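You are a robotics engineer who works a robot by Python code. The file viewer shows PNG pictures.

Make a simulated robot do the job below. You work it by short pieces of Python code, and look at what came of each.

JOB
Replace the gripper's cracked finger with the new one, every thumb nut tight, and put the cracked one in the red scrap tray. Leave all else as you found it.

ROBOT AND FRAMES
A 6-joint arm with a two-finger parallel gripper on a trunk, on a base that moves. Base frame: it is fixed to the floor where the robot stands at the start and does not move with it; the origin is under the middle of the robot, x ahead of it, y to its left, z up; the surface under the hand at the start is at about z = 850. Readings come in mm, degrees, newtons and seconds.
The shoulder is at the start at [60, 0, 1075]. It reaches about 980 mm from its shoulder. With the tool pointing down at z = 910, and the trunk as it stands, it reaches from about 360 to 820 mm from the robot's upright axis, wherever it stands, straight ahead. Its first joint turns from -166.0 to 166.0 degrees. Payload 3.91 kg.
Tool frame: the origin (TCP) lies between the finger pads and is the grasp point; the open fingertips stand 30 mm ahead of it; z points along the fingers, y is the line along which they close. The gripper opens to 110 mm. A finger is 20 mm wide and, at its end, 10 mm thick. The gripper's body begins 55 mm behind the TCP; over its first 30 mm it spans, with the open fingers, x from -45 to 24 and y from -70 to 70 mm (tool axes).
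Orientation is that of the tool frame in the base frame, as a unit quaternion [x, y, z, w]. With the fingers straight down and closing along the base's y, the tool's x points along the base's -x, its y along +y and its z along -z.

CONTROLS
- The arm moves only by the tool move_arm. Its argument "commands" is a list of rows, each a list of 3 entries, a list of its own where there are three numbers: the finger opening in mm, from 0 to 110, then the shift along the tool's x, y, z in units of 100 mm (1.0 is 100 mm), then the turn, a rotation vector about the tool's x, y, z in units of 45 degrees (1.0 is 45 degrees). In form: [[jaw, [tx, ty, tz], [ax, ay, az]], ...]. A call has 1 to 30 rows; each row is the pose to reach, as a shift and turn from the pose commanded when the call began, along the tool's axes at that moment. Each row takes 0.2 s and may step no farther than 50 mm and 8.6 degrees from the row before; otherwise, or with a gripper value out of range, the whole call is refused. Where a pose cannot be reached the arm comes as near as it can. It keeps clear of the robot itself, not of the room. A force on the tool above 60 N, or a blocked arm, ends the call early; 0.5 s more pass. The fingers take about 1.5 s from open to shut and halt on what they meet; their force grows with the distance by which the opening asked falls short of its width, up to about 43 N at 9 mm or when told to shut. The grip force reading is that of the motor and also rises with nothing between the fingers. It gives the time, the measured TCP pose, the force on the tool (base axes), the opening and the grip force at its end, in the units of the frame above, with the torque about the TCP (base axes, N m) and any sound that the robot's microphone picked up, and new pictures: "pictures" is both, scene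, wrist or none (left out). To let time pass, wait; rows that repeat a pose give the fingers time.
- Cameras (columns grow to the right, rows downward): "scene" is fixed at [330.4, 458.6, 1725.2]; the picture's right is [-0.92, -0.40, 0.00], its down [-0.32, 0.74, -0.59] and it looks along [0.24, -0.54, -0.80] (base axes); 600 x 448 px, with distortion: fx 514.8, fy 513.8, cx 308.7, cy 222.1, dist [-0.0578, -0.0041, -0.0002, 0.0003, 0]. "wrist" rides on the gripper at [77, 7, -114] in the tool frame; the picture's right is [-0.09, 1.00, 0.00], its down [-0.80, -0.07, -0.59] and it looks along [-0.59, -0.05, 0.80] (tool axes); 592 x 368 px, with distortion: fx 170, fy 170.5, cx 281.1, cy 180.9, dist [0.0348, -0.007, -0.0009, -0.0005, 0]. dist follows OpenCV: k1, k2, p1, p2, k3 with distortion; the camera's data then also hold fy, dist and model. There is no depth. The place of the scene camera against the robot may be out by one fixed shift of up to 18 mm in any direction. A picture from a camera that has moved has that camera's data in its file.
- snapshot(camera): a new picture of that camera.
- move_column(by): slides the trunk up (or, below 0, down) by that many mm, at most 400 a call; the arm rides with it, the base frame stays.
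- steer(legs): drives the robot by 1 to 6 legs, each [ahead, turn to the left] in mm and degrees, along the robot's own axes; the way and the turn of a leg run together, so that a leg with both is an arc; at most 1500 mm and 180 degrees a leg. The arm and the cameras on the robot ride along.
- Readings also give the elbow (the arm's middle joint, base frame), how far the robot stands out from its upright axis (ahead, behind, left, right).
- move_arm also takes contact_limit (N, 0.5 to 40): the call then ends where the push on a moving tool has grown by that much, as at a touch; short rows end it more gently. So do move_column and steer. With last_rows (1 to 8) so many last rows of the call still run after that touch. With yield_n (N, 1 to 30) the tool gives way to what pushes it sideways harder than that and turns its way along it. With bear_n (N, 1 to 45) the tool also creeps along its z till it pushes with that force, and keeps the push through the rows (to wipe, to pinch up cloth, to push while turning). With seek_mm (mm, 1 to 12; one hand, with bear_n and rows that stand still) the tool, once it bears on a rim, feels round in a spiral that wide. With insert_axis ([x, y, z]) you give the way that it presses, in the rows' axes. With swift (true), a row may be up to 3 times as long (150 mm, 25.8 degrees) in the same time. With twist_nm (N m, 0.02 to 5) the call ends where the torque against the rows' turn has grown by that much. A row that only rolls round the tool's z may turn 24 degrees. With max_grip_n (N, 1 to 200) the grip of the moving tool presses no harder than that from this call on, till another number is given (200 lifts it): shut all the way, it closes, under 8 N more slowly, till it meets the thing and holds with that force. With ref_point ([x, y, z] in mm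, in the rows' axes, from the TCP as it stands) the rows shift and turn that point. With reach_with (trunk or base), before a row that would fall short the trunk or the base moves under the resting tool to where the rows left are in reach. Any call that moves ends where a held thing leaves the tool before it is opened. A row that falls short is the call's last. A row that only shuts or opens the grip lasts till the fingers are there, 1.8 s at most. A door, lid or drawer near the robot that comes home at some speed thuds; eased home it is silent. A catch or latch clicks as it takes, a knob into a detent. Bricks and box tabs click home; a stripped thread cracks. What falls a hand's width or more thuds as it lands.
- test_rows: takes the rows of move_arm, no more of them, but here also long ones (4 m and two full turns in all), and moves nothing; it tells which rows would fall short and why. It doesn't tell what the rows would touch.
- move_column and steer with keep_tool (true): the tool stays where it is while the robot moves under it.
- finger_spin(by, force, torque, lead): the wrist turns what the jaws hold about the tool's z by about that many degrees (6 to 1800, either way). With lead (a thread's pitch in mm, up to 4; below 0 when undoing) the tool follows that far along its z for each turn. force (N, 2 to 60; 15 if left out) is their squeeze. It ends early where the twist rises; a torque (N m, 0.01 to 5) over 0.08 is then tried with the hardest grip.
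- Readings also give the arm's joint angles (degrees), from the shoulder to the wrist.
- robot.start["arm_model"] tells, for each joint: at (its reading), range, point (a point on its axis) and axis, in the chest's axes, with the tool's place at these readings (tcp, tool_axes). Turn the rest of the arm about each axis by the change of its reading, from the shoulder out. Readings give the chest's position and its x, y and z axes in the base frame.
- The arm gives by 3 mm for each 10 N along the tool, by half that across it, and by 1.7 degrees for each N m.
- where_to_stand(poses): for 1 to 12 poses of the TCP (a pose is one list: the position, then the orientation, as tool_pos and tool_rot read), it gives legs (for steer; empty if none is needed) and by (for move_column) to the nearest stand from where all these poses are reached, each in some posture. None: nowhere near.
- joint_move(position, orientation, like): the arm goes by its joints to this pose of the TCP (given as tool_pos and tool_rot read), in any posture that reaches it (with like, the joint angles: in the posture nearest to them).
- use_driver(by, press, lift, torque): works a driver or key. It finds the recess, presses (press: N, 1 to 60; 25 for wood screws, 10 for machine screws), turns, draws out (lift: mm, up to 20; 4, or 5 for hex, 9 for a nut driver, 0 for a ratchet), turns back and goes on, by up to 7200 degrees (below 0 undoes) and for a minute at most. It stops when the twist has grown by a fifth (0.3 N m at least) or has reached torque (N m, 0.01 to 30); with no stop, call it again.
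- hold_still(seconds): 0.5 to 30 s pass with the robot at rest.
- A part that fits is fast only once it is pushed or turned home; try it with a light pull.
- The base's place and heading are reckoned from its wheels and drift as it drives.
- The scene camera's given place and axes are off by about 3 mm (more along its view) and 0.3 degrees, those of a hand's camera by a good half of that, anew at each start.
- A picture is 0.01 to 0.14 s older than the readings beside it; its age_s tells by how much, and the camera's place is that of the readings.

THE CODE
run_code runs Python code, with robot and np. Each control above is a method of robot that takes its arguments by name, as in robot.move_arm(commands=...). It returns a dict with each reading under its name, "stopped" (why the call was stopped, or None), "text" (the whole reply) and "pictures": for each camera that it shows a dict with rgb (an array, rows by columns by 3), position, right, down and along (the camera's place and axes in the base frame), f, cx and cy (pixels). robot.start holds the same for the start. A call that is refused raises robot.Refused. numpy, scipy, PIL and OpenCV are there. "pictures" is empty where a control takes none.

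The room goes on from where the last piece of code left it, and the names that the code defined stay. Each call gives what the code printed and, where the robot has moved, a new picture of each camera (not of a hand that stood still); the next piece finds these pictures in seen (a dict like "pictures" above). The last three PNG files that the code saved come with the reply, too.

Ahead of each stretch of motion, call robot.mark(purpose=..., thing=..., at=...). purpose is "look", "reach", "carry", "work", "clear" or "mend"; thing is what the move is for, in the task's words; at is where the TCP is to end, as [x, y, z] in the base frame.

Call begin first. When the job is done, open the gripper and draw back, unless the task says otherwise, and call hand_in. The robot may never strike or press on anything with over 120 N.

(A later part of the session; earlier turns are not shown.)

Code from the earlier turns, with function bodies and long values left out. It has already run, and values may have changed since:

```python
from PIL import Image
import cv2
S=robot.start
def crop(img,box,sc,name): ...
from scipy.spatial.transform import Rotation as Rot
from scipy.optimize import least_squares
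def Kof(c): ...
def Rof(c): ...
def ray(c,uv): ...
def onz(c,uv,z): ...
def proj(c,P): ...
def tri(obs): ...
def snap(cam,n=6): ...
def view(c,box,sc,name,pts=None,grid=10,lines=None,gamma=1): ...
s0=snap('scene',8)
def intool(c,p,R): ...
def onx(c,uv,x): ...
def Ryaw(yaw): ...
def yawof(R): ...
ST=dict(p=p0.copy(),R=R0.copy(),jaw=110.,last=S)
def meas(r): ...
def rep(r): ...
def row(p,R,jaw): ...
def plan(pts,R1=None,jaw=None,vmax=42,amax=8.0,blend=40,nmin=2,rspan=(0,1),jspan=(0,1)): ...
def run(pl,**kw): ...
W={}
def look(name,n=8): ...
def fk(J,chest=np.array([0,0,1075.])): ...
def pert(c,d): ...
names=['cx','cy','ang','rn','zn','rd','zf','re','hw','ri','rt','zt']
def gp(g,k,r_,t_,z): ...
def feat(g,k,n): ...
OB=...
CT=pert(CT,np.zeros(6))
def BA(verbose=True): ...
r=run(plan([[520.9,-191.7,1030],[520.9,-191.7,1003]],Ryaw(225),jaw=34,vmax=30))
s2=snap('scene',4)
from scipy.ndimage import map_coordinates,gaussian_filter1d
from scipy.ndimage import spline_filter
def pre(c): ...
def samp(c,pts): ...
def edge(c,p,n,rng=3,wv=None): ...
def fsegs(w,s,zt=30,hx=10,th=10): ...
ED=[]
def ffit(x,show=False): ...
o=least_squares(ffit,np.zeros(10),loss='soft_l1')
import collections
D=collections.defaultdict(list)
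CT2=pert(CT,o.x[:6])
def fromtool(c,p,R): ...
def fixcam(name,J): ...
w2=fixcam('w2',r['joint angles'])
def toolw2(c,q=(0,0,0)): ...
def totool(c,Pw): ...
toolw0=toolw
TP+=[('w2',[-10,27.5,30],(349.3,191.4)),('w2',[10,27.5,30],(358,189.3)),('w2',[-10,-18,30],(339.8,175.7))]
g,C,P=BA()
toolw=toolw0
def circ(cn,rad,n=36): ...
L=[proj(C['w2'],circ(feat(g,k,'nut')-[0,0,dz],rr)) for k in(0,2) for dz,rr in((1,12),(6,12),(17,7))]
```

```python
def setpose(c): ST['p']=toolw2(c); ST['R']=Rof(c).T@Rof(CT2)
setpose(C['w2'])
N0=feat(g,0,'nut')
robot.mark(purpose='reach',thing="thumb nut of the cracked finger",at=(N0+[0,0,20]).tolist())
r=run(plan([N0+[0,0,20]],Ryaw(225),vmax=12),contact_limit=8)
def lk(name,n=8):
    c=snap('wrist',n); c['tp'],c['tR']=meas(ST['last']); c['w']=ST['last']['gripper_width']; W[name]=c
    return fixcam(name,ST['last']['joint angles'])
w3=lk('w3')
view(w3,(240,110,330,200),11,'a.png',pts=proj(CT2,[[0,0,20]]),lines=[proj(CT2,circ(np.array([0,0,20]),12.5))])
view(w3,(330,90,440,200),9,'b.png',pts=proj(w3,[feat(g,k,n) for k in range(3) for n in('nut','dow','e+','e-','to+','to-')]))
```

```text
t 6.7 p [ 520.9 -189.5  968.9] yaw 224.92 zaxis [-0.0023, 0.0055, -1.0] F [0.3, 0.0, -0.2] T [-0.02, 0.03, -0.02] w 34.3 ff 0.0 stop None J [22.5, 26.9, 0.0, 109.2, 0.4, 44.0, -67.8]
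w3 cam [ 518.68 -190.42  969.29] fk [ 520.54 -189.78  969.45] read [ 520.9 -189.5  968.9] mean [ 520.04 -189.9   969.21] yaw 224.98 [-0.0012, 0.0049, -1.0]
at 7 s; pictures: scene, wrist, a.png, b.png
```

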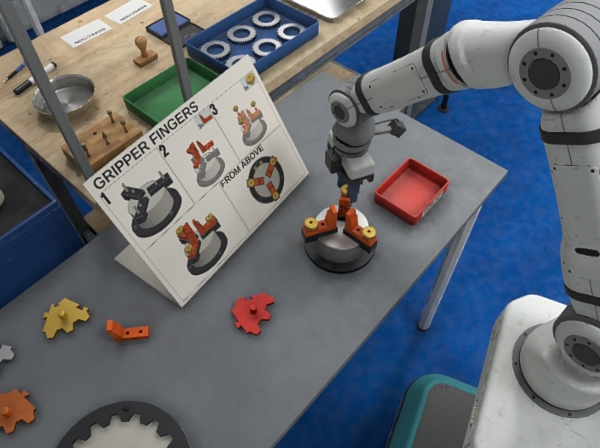

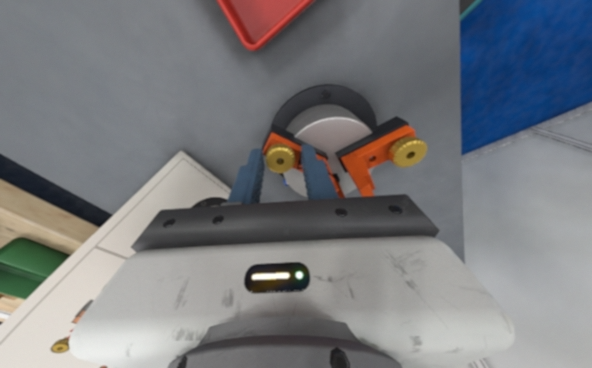

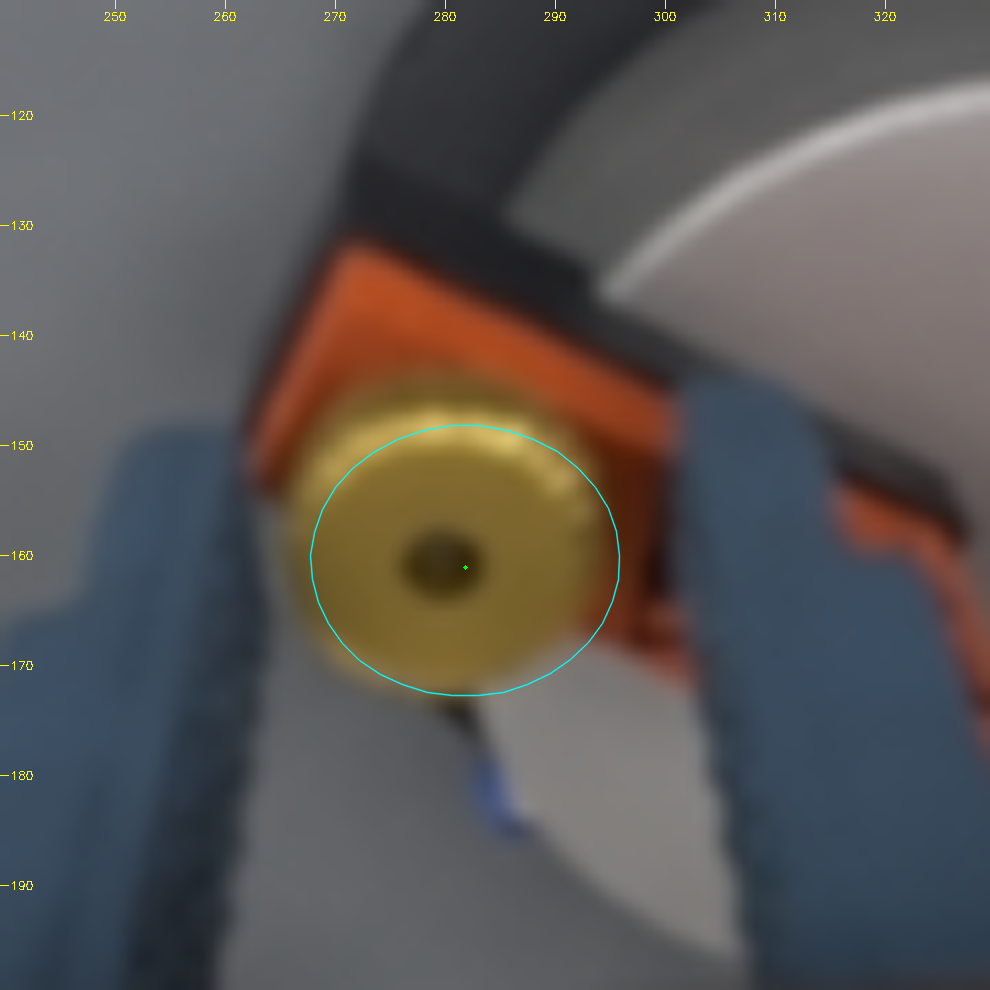

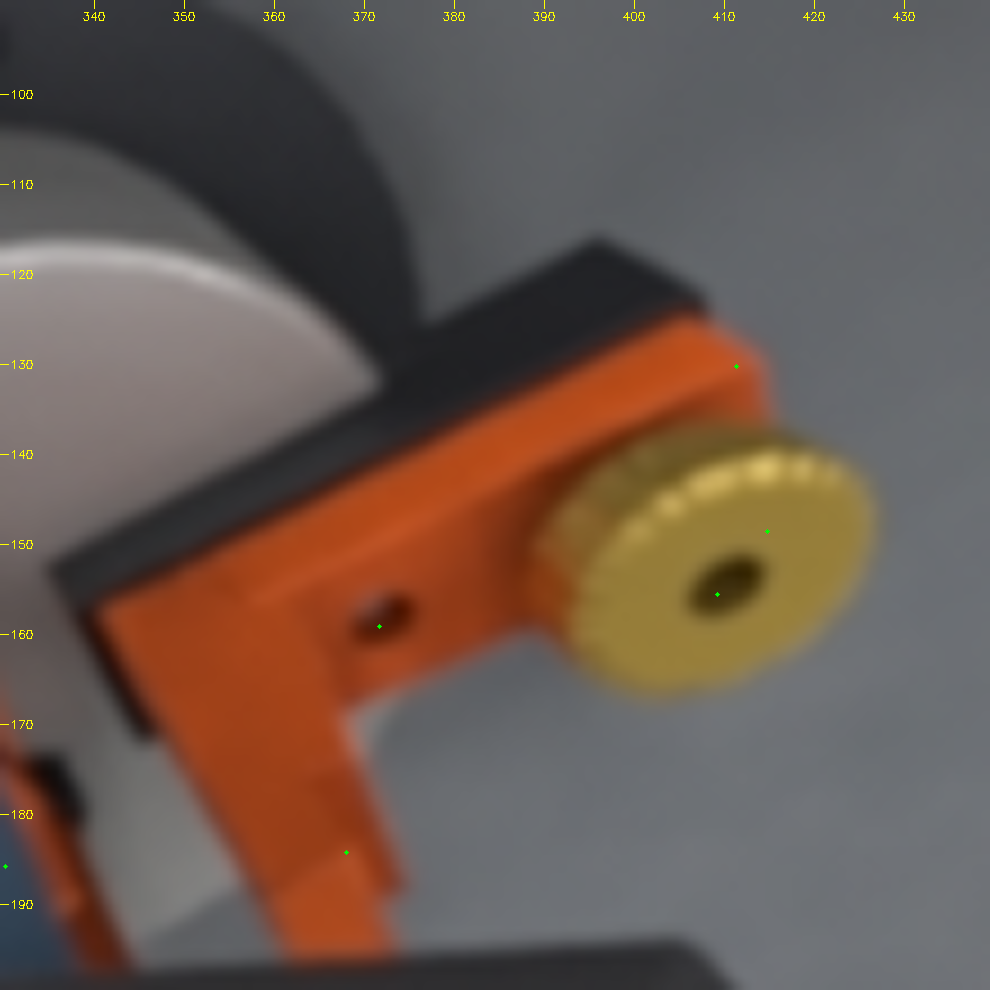

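```python
OB['w3']=[(0,'nut',279.7,161.0),(2,'nut',410.2,154.6),(2,'dow',372.1,158.2)]
toolw=toolw2; g,C,P=BA(False); toolw=toolw0
print(dict(zip(names,g.round(1).tolist())))
N0=feat(g,0,'nut'); d=totool(C['w3'],N0); print(N0,'nut in tool',d)
setpose(C['w3'])
tgt=ST['p']+ST['R']@np.array([d[0],d[1],0])
r=run([(tgt,ST['R'],34)])
w4=lk('w4')
view(w4,(240,110,330,200),11,'a.png',pts=proj(CT2,[[0,0,d[2]]]),lines=[proj(CT2,circ(np.array([0,0,d[2]]),12.5))])
```

```text
{'cx': 507.1, 'cy': -128.7, 'ang': 282.6, 'rn': 64.3, 'zn': 950.2, 'rd': 40.3, 'zf': 932.8, 're': 77.0, 'hw': 10.5, 'ri': 15.2, 'rt': 23.4, 'zt': 972.7}
[ 521.13 -191.47  950.16] nut in tool [ 0.93 -1.8  18.91]
t 7.3 p [ 521.4 -191.5  969.3] yaw 224.92 zaxis [0.0003, 0.0045, -1.0] F [-0.1, -0.6, -0.1] T [0.0, 0.02, 0.0] w 34.3 ff 0.1 stop None J [22.7, 27.1, 0.0, 108.8, 0.4, 44.1, -68.0]
w4 cam [ 521.7  -193.12  970.16] fk [ 522.07 -192.3   969.69] read [ 521.4 -191.5  969.3] mean [ 521.72 -192.31  969.71] yaw 224.96 [0.0004, 0.0045, -1.0]
at 7 s; pictures: scene, wrist, a.png
```

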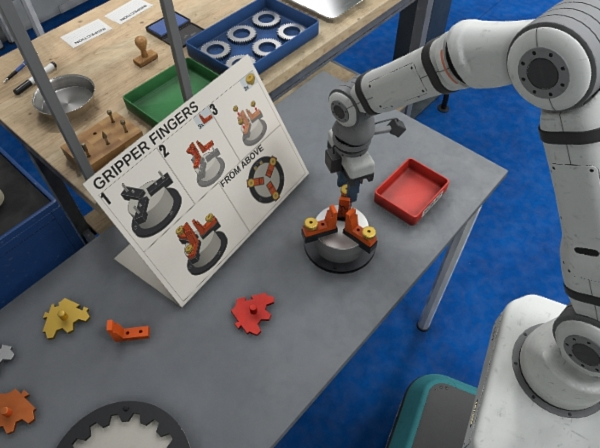

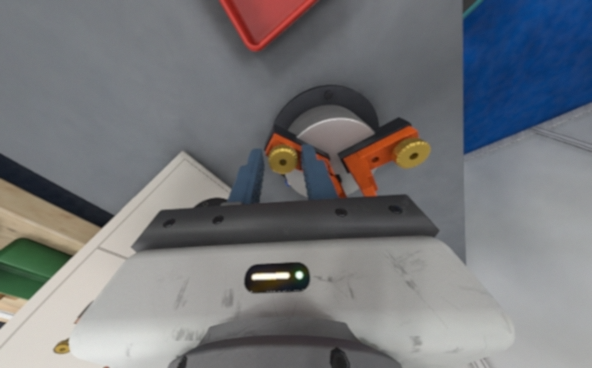

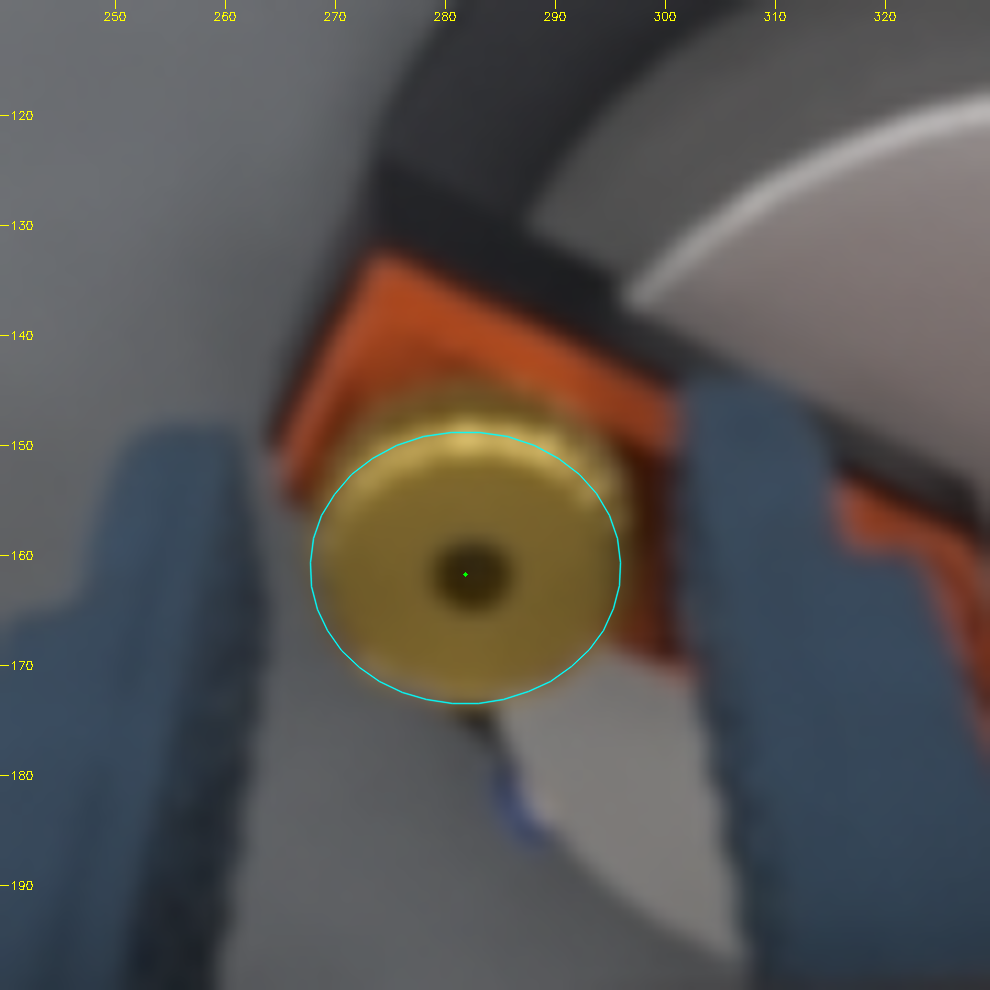

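```python
robot.mark(purpose='work',thing="thumb nut of the cracked finger",at=(N0+[0,0,28]).tolist())
r=robot.finger_spin(by=-360,force=35,torque=0.8,lead=-1.0); rep(r); print(r['text'])
w5=lk('w5'); s5=snap('scene',4)
view(w5,(240,110,330,200),11,'a.png',pts=proj(CT2,[[0,0,d[2]]]),lines=[proj(CT2,circ(np.array([0,0,d[2]]),12.5))])
view(s5,(295,155,395,255),10,'b.png')
```

```text
t 23.8 p [ 522.5 -190.4  973. ] yaw 225.29 zaxis [-0.0126, -0.0009, -0.9999] F [-0.2, 0.7, -0.1] T [0.05, 0.01, -0.03] w 38.8 ff 0.1 stop None J [22.4, 26.9, 0.0, 108.4, -0.4, 45.2, -67.3]
time_s: 23.8
tool_pos: [522.5, -190.4, 973.0]
tool_rot: [-0.385, 0.923, 0.002, -0.006]
contact_force: [-0.2, 0.7, -0.1]
mean force: [-0.51, 0.12, -1.29]
torque: [0.05, 0.01, -0.03]
gripper_width: 38.8
finger_force: 0.1
joint angles: [22.4, 26.9, 0.0, 108.4, -0.4, 45.2, -67.3]
elbow: [257.4, -82.3, 1416.3]
trunk travel left (down, up): [-500.0, 110.0]
robot x, y, heading: [-1.3, -0.7, 0.4]
stands out: [581.0, 260.0, 263.0, 265.0]
chest position: [0.1, 0.3, 1075.7]
chest axes: [[1.0, 0.0, -0.0001], [0.0, 1.0, 0.0], [0.0001, 0.0, 1.0]]
fingers rolled: -360.0
strokes: 3
w5 cam [ 521.78 -192.01  972.93] fk [ 521.86 -191.56  973.44] read [ 522.5 -190.4  973. ] mean [ 522.05 -191.32  973.12] yaw 225.24 [-0.0106, -0.0016, -0.9999]
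at 24 s; pictures: scene, wrist, a.png, b.png
```

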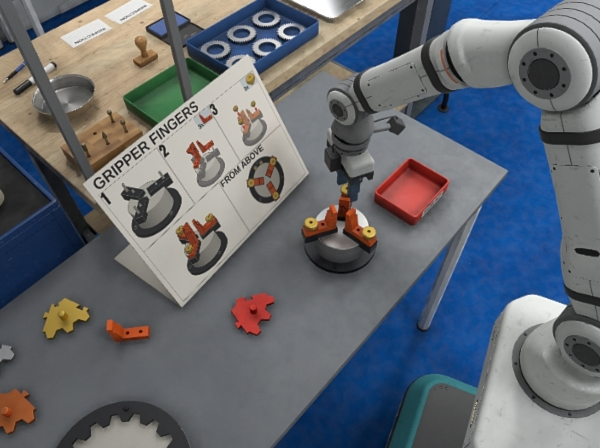

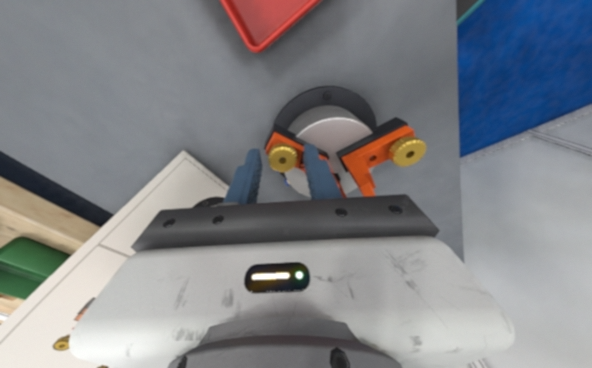

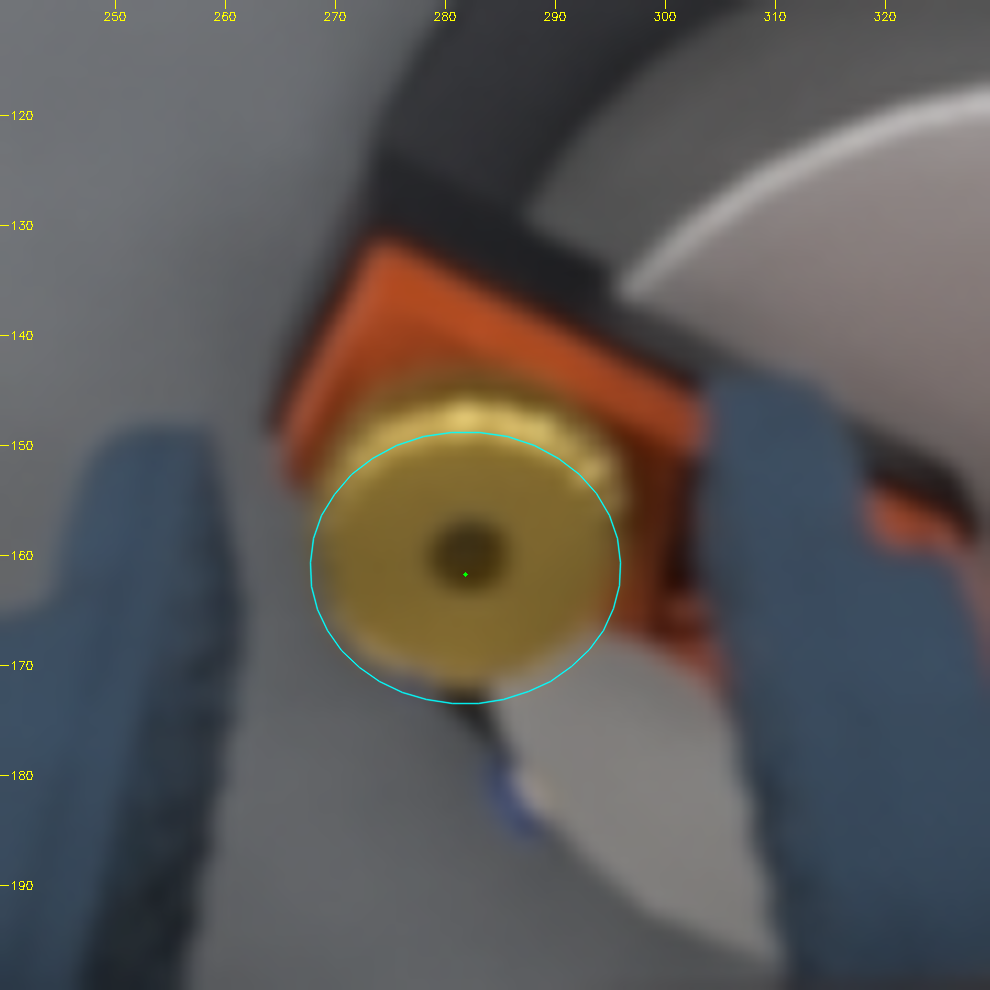

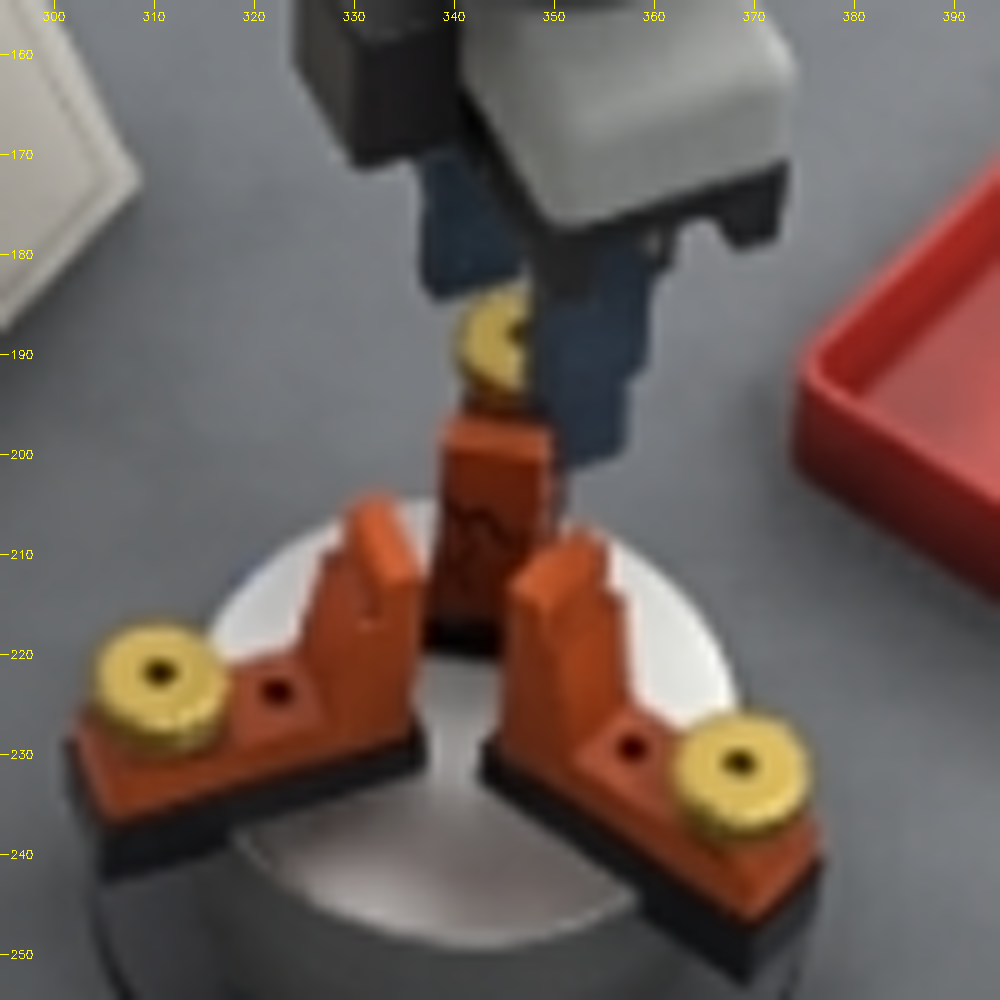

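```python
s5=snap('scene',10)
def yel(c): a=c['rgb'].astype(float); return a[...,1]-a[...,2]
for c in(s0,s2,s5):
    print([round(float(edge(c,np.array([x,y]),np.array([0,1.]),2.5,[0,sg,-sg])[0][1]),2) for x,y,sg in((343,185,1),(344,184,1),(345,184,1),(343,193,-1),(344,194,-1),(345,194,-1))])
def hole(c,uv,rad=4.5,ch=0):
    uv=np.array(uv,float)
    for it in range(6):
        gx,gy=np.meshgrid(np.arange(-rad,rad+.01,.2),np.arange(-rad,rad+.01,.2)); m=gx**2+gy**2<=rad**2
        pts=np.c_[gx[m],gy[m]]+uv; v=samp(c,pts)[:,ch]; th=(np.percentile(v,85)+v.min())/2
        w=np.clip((th-v)/(th-v.min())*3+.5,0,1); uv=(pts*w[:,None]).sum(0)/w.sum()
    return uv
for k,L in dict(w2=[(281.5,145.8),(391.4,140.6),(361.2,145.4)],w3=[(279.7,161),(410.2,154.6),(372.1,158.2)],w4=[(282.5,162),(414,156),(375,160)],w5=[(282,160),(410,153.5),(373,158)]).items():
    print(k,[hole(W[k],p,5.5 if i<2 else 4) for i,p in enumerate(L)])
a=np.hstack([cv2.resize(c['rgb'][175:205,332:362],None,fx=16,fy=16,interpolation=cv2.INTER_CUBIC) for c in(s0,s5)]); Image.fromarray(a).save('a.png')
a=np.hstack([cv2.resize(c['rgb'][125:185,252:312],None,fx=9,fy=9,interpolation=cv2.INTER_CUBIC) for c in(w4,w5)]); Image.fromarray(a).save('b.png')
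```

```text
[184.6, 184.3, 184.1, 192.7, 193.2, 193.4]
[184.6, 184.4, 184.2, 192.9, 193.5, 193.6]
[184.4, 184.0, 183.7, 192.2, 192.6, 193.3]
w2 [array([281.47, 145.61]), array([391.54, 140.66]), array([361.2 , 145.14])]
w3 [array([279.84, 160.92]), array([410.35, 154.51]), array([372.37, 158.41])]
w4 [array([282.46, 161.86]), array([413.46, 155.63]), array([375.11, 159.11])]
w5 [array([282.09, 160.  ]), array([409.77, 153.9 ]), array([372.62, 157.81])]
at 24 s; pictures: a.png, b.png
```

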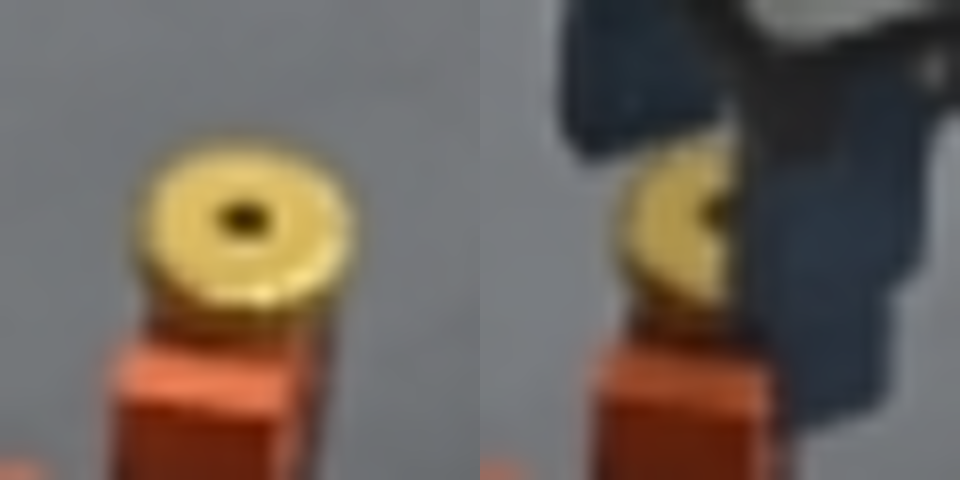

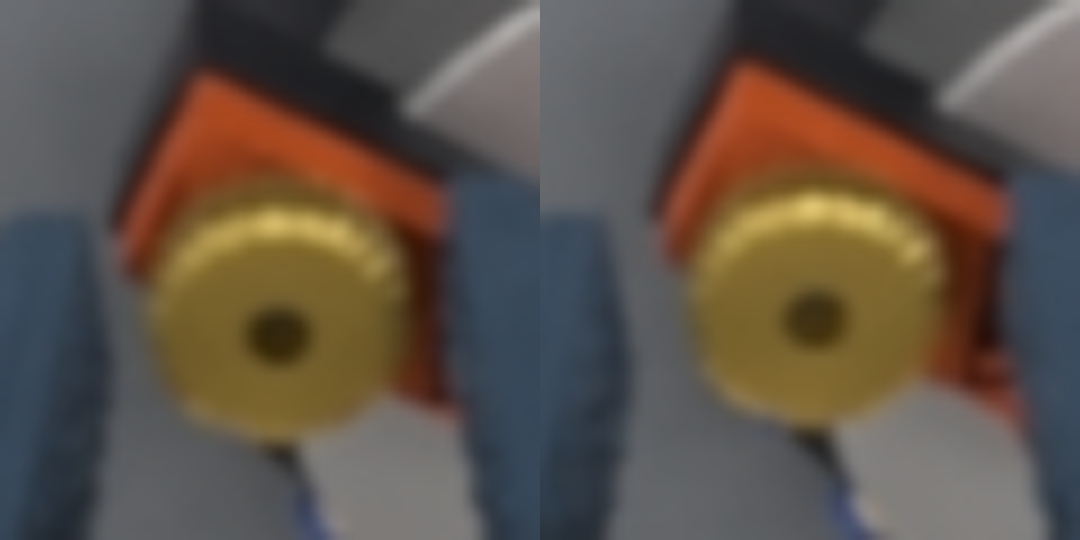

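```python
def track(c1,c2,uv,guess=None,h=5):
    uv=np.array(uv,float); gx,gy=np.meshgrid(np.arange(-h,h+.1,.5),np.arange(-h,h+.1,.5)); o=np.c_[gx.ravel(),gy.ravel()]; o=o[(o**2).sum(1)<=h*h]
    T=samp(c1,uv+o)
    def f(x):
        v=samp(c2,x[:2]+o); return (v*x[2]-T).ravel()
    return least_squares(f,np.r_[uv if guess is None else guess,1],x_scale=[1,1,.05],diff_step=1e-4).x[:2]
c4=W['w4']; c5=W['w5']
F=[((413.46,155.63),950.2),((375.1,159.1),932.8),((274,132.5),923),((255,50),884),((184,151),852),((398.5,116.5),909),((337,153),915),((297,136.5),915),((326,96),860),((287,183),885),((264,149),912)]
X=[];U=[]
for uv,z in F:
    Pw=onz(c4,uv,z); X.append(Pw); U.append(track(c4,c5,uv,proj(c5,Pw)[0]))
X=np.array(X);U=np.array(U)
o=least_squares(lambda d:np.r_[((proj(pert(c5,d),X)-U)/.12).ravel(),d/np.array([1.5]*3+[.15]*3)],np.zeros(6),loss='soft_l1'); print(o.x,o.fun.round(1))
c5b=pert(c5,o.x); Pn=onz(c4,(282.46,161.86),950.2)
print([ (dz,proj(c5b,Pn+[0,0,dz])) for dz in(0,1,2)],'seen 282.09,160.0', totool(c5b,Pn+[0,0,1]))
```

```text
[-0.28 -0.55  0.74 -0.08 -0.    0.03] [-0.3  1.2  0.3 -0.1 -0.  -0.6 -1.5 -0.2  0.2  0.1 -3.   0.5  1.  -0.5
  0.2 -1.7  0.6 -1.   0.   1.7  0.7  1.1 -0.2 -0.4  0.5 -0.5 -0.   0.2]
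[(0, array([[282.12, 159.67]])), (1, array([[282.13, 160.21]])), (2, array([[282.15, 160.75]]))] seen 282.09,160.0 [-0.6   0.25 22.59]
at 24 s; pictures: none, as the robot has not moved
```

```python
setpose(c5b); N0=np.array([Pn[0],Pn[1],950.2]); print(N0)
Rt=Rot.from_matrix(np.array([ST['R'],Ryaw(225)])).mean([.3,.7]).as_matrix()
r=run([(N0+[0,0,20.5],Rt,34)])
r=robot.finger_spin(by=-1080,force=15,torque=0.5,lead=-1.0); rep(r); print(r['text'][-200:])
w6=lk('w6'); s6=snap('scene',6)
view(w6,(240,110,330,200),11,'a.png',pts=proj(CT2,[[0,0,20]]),lines=[proj(CT2,circ(np.array([0,0,20]),12.5))])
view(s6,(295,155,395,255),10,'b.png')
```

```text
[ 521.74 -191.46  950.2 ]
t 24.6 p [ 523.4 -191.7  968.3] yaw 225.28 zaxis [-0.0026, 0.0011, -1.0] F [-1.1, -0.2, 0.4] T [-0.03, -0.02, 0.01] w 33.9 ff 0.1 stop None J [22.5, 27.2, 0.0, 108.8, 0.1, 44.2, -67.8]
t 71.4 p [ 522.1 -190.8  973.8] yaw 226.31 zaxis [-0.0134, 0.0008, -0.9999] F [0.4, -0.1, -0.5] T [0.0, 0.01, -0.03] w 39.4 ff 0.1 stop None J [22.4, 26.9, 0.0, 108.1, -0.3, 45.8, -68.5]
 [-1.3, -0.7, 0.4]
stands out: [582.0, 260.0, 263.0, 268.0]
chest position: [0.2, 0.3, 1075.7]
chest axes: [[1.0, 0.0, -0.0002], [0.0, 1.0, 0.0], [0.0002, 0.0, 1.0]]
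fingers rolled: -1080.0
strokes: 7
w6 cam [ 521.15 -193.27  974.79] fk [ 522.1  -191.39  974.96] read [ 522.1 -190.8  973.8] mean [ 521.78 -191.82  974.52] yaw 226.30 [-0.0146, 0.0009, -0.9999]
at 71 s; pictures: scene, wrist, a.png, b.png
```

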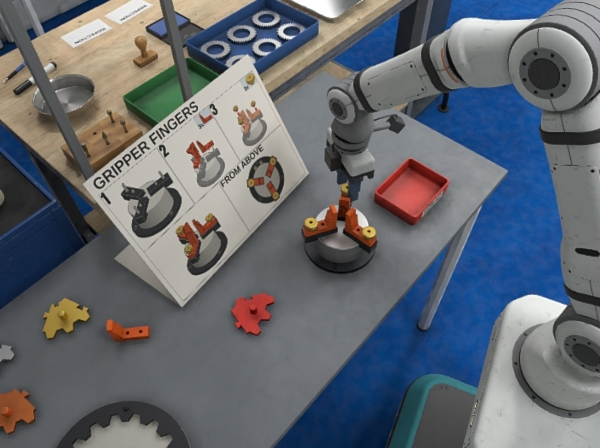

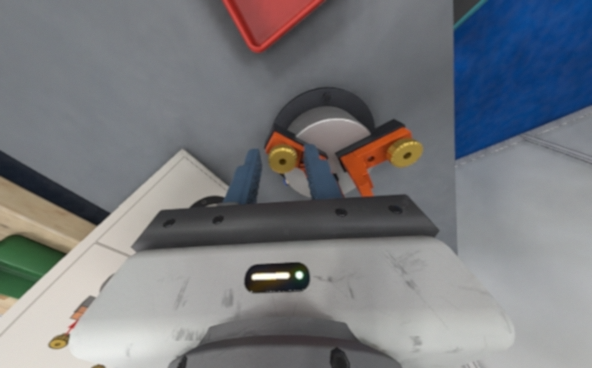

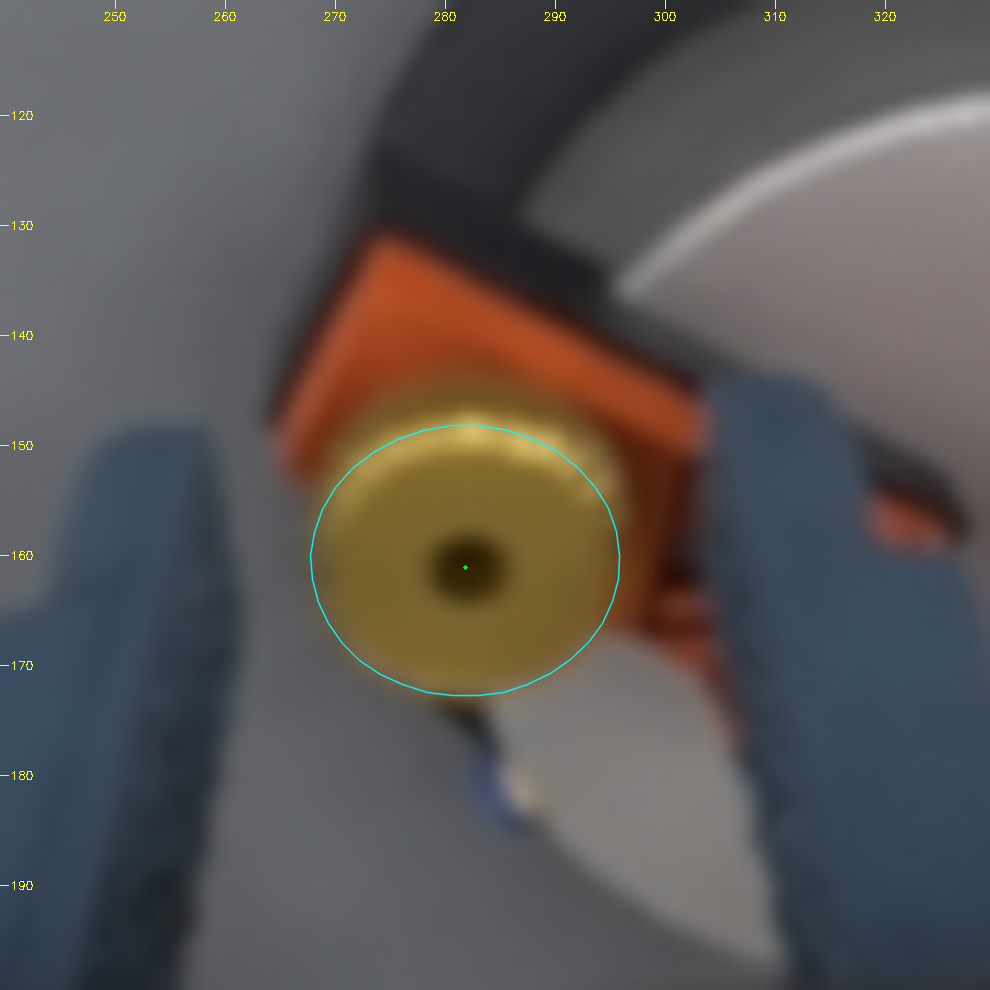

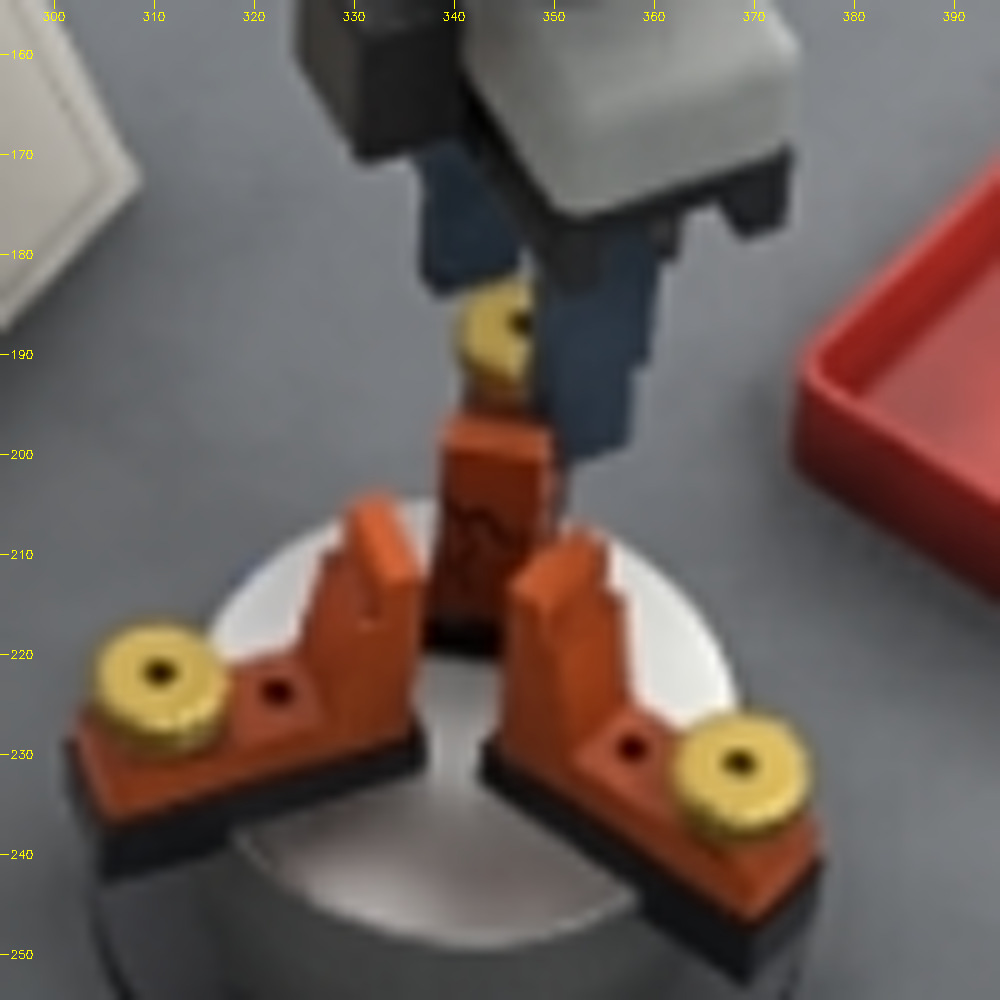

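```python
r=robot.finger_spin(by=-1800,force=15,torque=0.5,lead=-1.0); rep(r); print(r['text'][-260:])
w7=lk('w7'); s7=snap('scene',6)
view(w7,(240,110,330,200),11,'a.png',pts=proj(CT2,[[0,0,20]]),lines=[proj(CT2,circ(np.array([0,0,20]),12.5))])
view(s7,(295,155,395,255),10,'b.png')
```

```text
t 83.4 p [ 521.7 -190.7  978.6] yaw 306.77 zaxis [-0.0116, 0.0036, -0.9999] F [0.3, -0.1, 0.0] T [0.02, -0.05, 0.01] w 25.1 ff 12.0 stop it has come off its thread and is still held J [22.4, 26.5, 0.0, 108.0, -0.2, 46.3, -149.0]
eading: [-1.3, -0.7, 0.4]
stands out: [587.0, 260.0, 263.0, 284.0]
chest position: [0.2, 0.3, 1075.6]
chest axes: [[1.0, 0.0, -0.0002], [0.0, 1.0, 0.0], [0.0002, 0.0, 1.0]]
fingers rolled: -260.0
strokes: 2
stopped: it has come off its thread and is still held
w7 cam [ 522.24 -191.38  978.84] fk [ 521.88 -191.05  978.97] read [ 521.7 -190.7  978.6] mean [ 521.94 -191.04  978.81] yaw 306.74 [-0.0123, 0.0025, -0.9999]
at 83 s; pictures: scene, wrist, a.png, b.png
```

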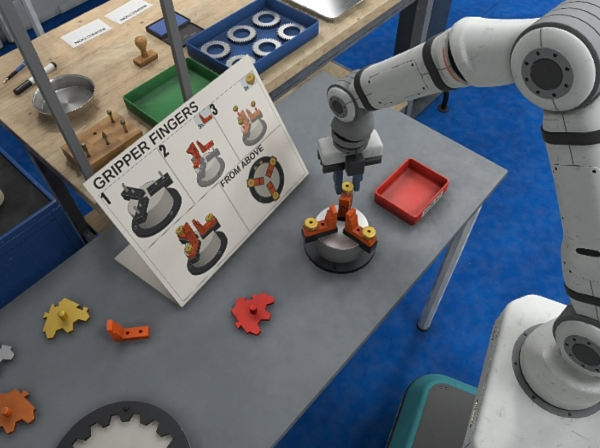

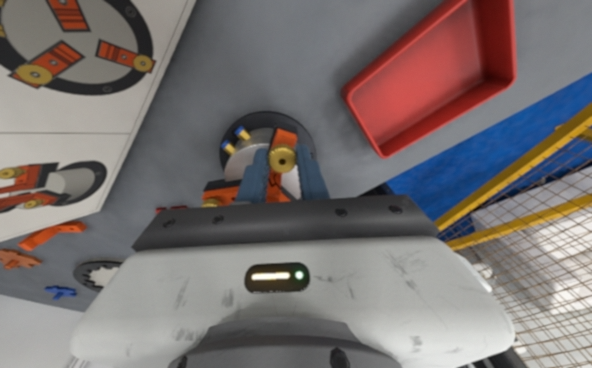

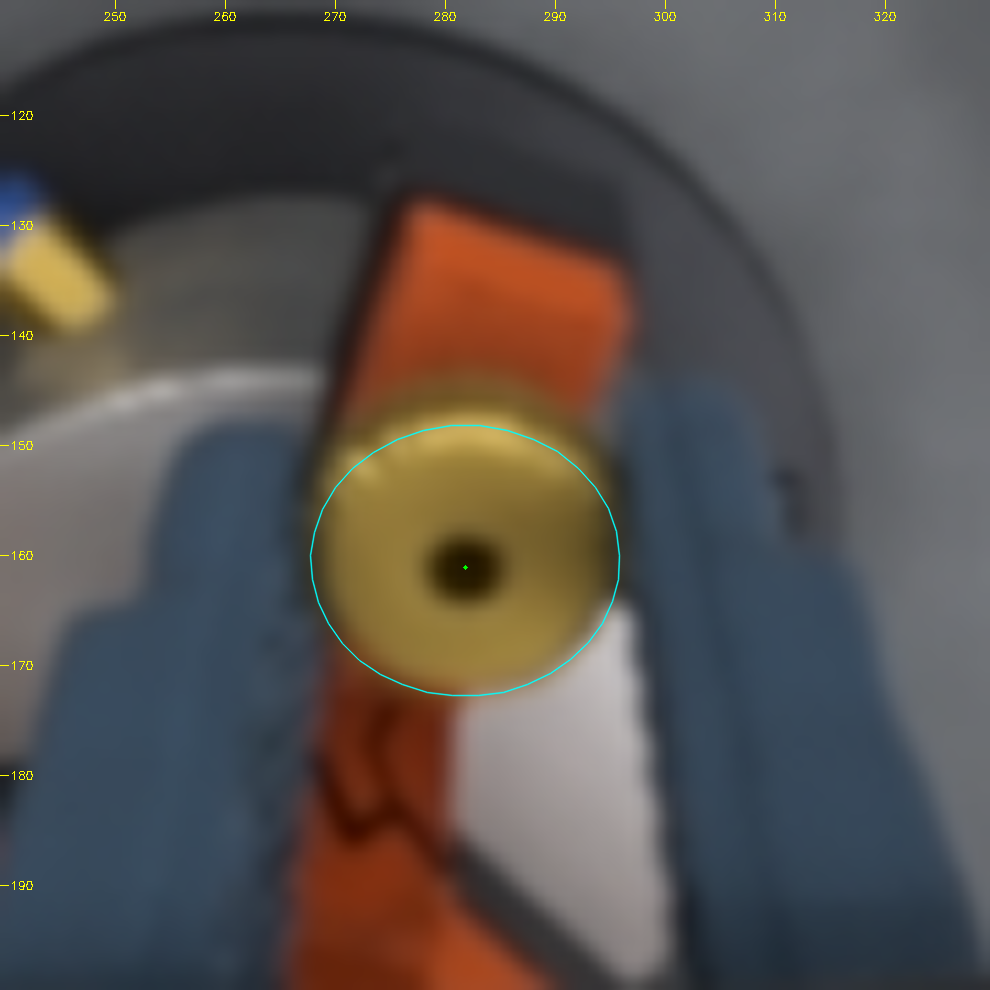

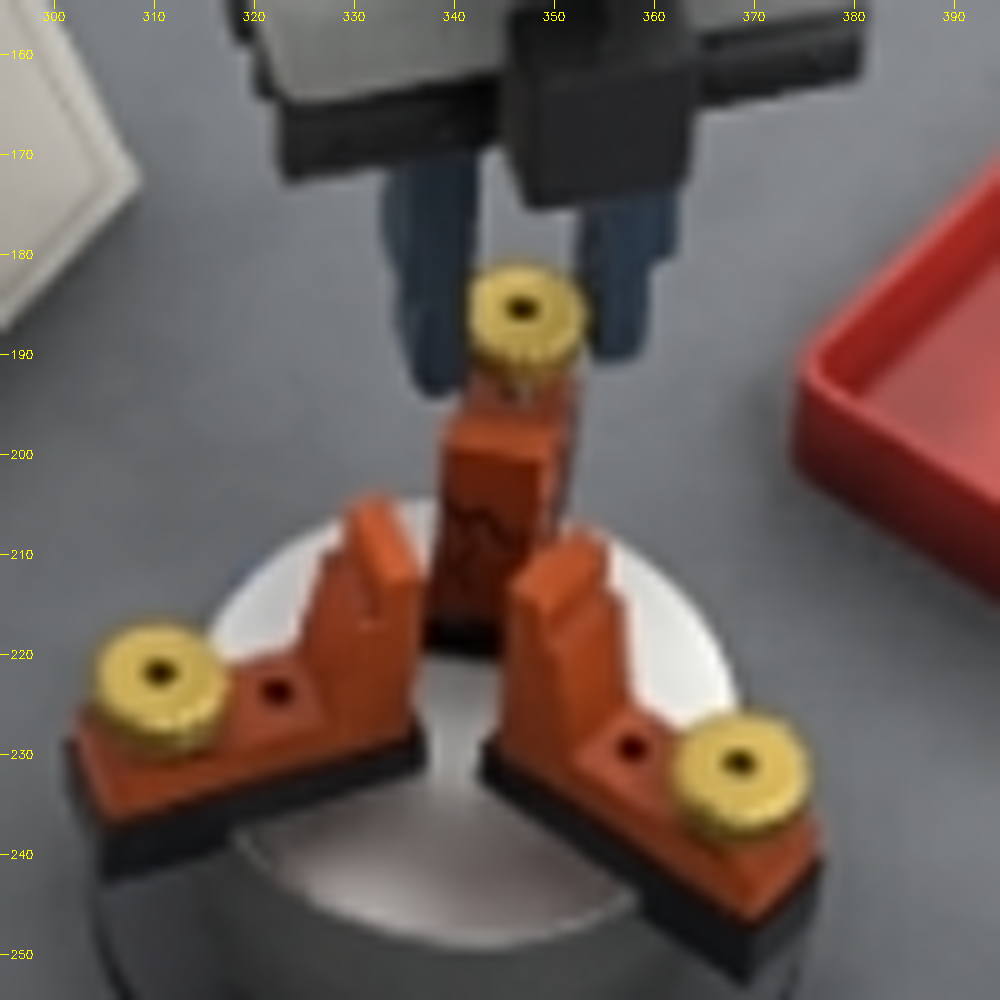

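```python
print(hole(w7,(281.8,161.3),5.5), hole(s7,(346.8,185.5),3))
setpose(w7); ST['jaw']=21
NT=np.array([552,-288.])
robot.mark(purpose='carry',thing="thumb nut",at=[NT[0],NT[1],888])
p=ST['p'].copy()
pl=[(p+[0,0,3],ST['R'],21),(p+[0,0,9],ST['R'],21)]
sv=ST['p']; ST['p']=p+[0,0,9]
pl+=plan([p+[0,0,32],[NT[0],NT[1],1005],[NT[0],NT[1],896]],Ryaw(282.6),jaw=21,vmax=30,blend=30,rspan=(.08,.8)); ST['p']=sv
r=run(pl)
w8=lk('w8'); s8=snap('scene',8)
view(w8,(220,100,350,210),8,'a.png',pts=proj(CT2,[[0,0,20]]))
view(s8,(315,145,385,225),13,'b.png')
```

```text
[281.94 161.19] [346.79 185.44]
t 86.4 p [ 551.4 -286.9  896.2] yaw 282.50 zaxis [-0.0025, -0.0031, -1.0] F [0.0, 0.7, -0.4] T [-0.01, -0.01, 0.03] w 24.8 ff 16.4 stop None J [30.3, 41.4, 0.0, 96.4, -0.4, 42.2, -132.5]
w8 cam [ 551.18 -289.54  896.4 ] fk [ 551.09 -288.21  896.58] read [ 551.4 -286.9  896.2] mean [ 551.23 -288.22  896.39] yaw 282.47 [-0.0021, -0.0043, -1.0]
at 86 s; pictures: scene, wrist, a.png, b.png
```

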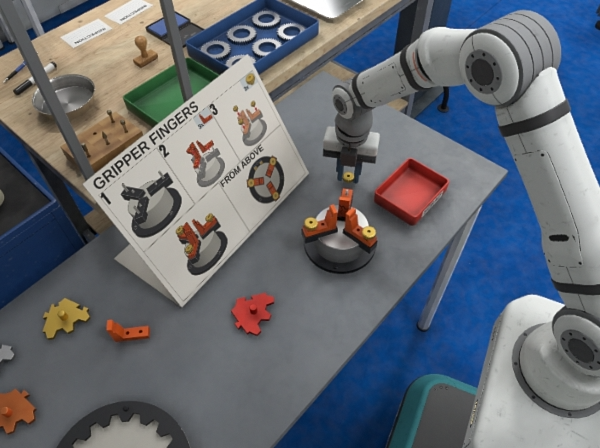

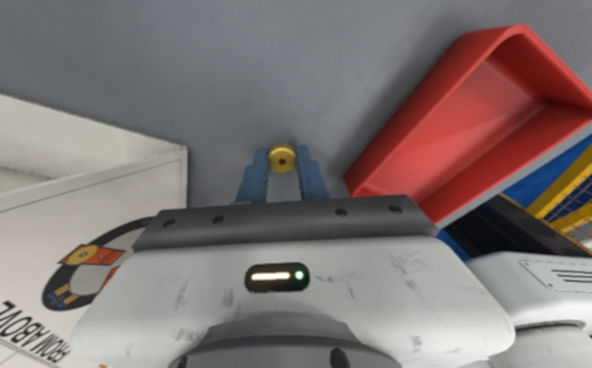

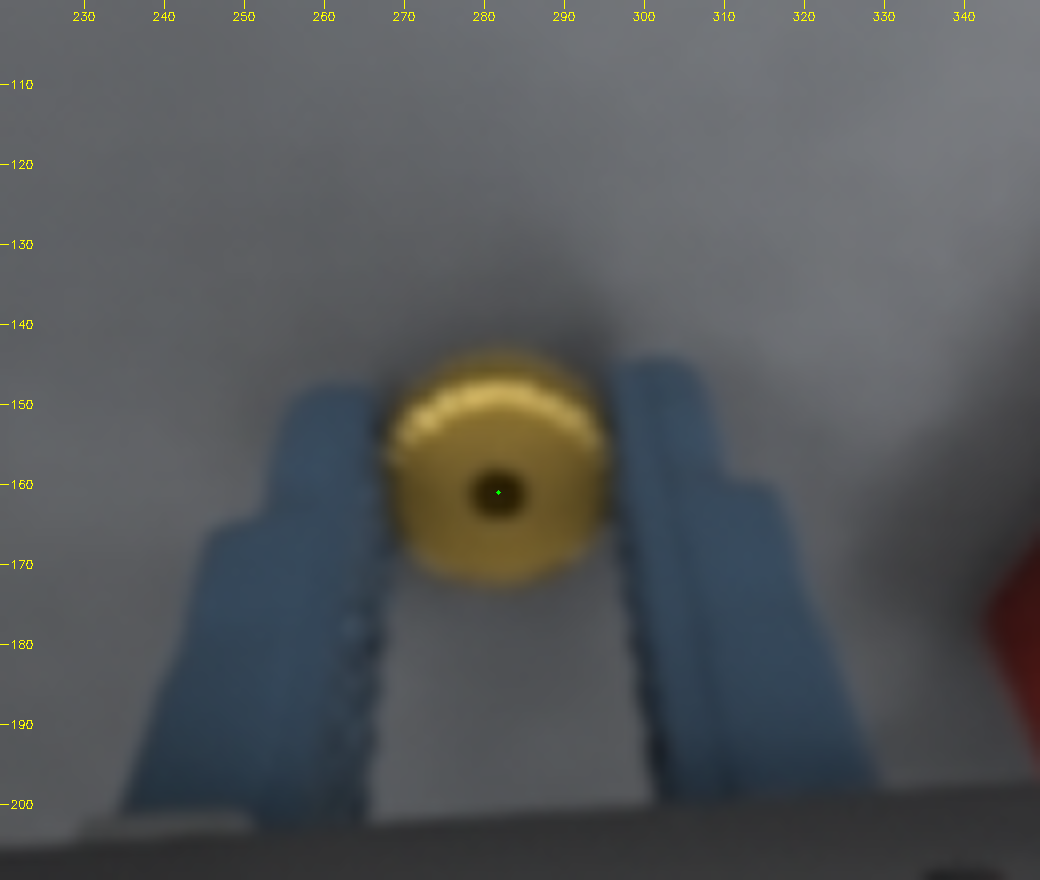

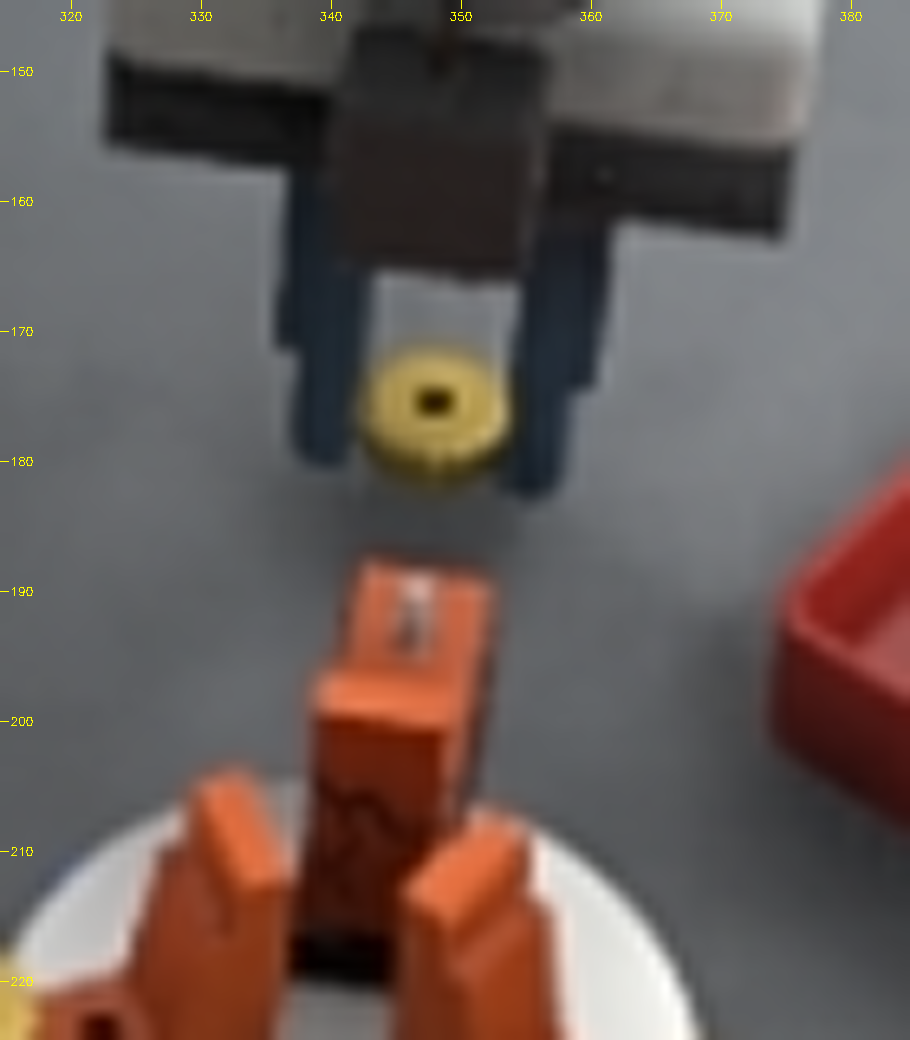

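```python
setpose(w8); p=ST['p'].copy()
r=run([(p-[0,0,dz],ST['R'],21) for dz in (2,3.5,4.7,5.7,6.5,7.3,8.1,8.9,9.7,10.5,11.3,12.1)],contact_limit=2.5)
w9=lk('w9'); print(hole(w9,(281.8,161.3),5.5))
```

```text
t 89.0 p [ 551.6 -288.7  885.2] yaw 282.50 zaxis [-0.0025, -0.0031, -1.0] F [-0.1, -0.4, 0.2] T [0.04, -0.02, -0.01] w 24.8 ff 16.3 stop stopped in row 11: the force on the tool changed by as much as was asked; the commanded pose now lies on the row's line, as far along as the tool got J [30.3, 42.4, 0.0, 96.4, -0.4, 41.2, -132.5]
w9 cam [ 551.61 -288.68  886.72] fk [ 551.43 -288.38  886.64] read [ 551.6 -288.7  885.2] mean [ 551.55 -288.59  886.19] yaw 282.52 [-0.002, -0.0037, -1.0]
[281.82 161.39]
at 89 s; pictures: scene, wrist
```

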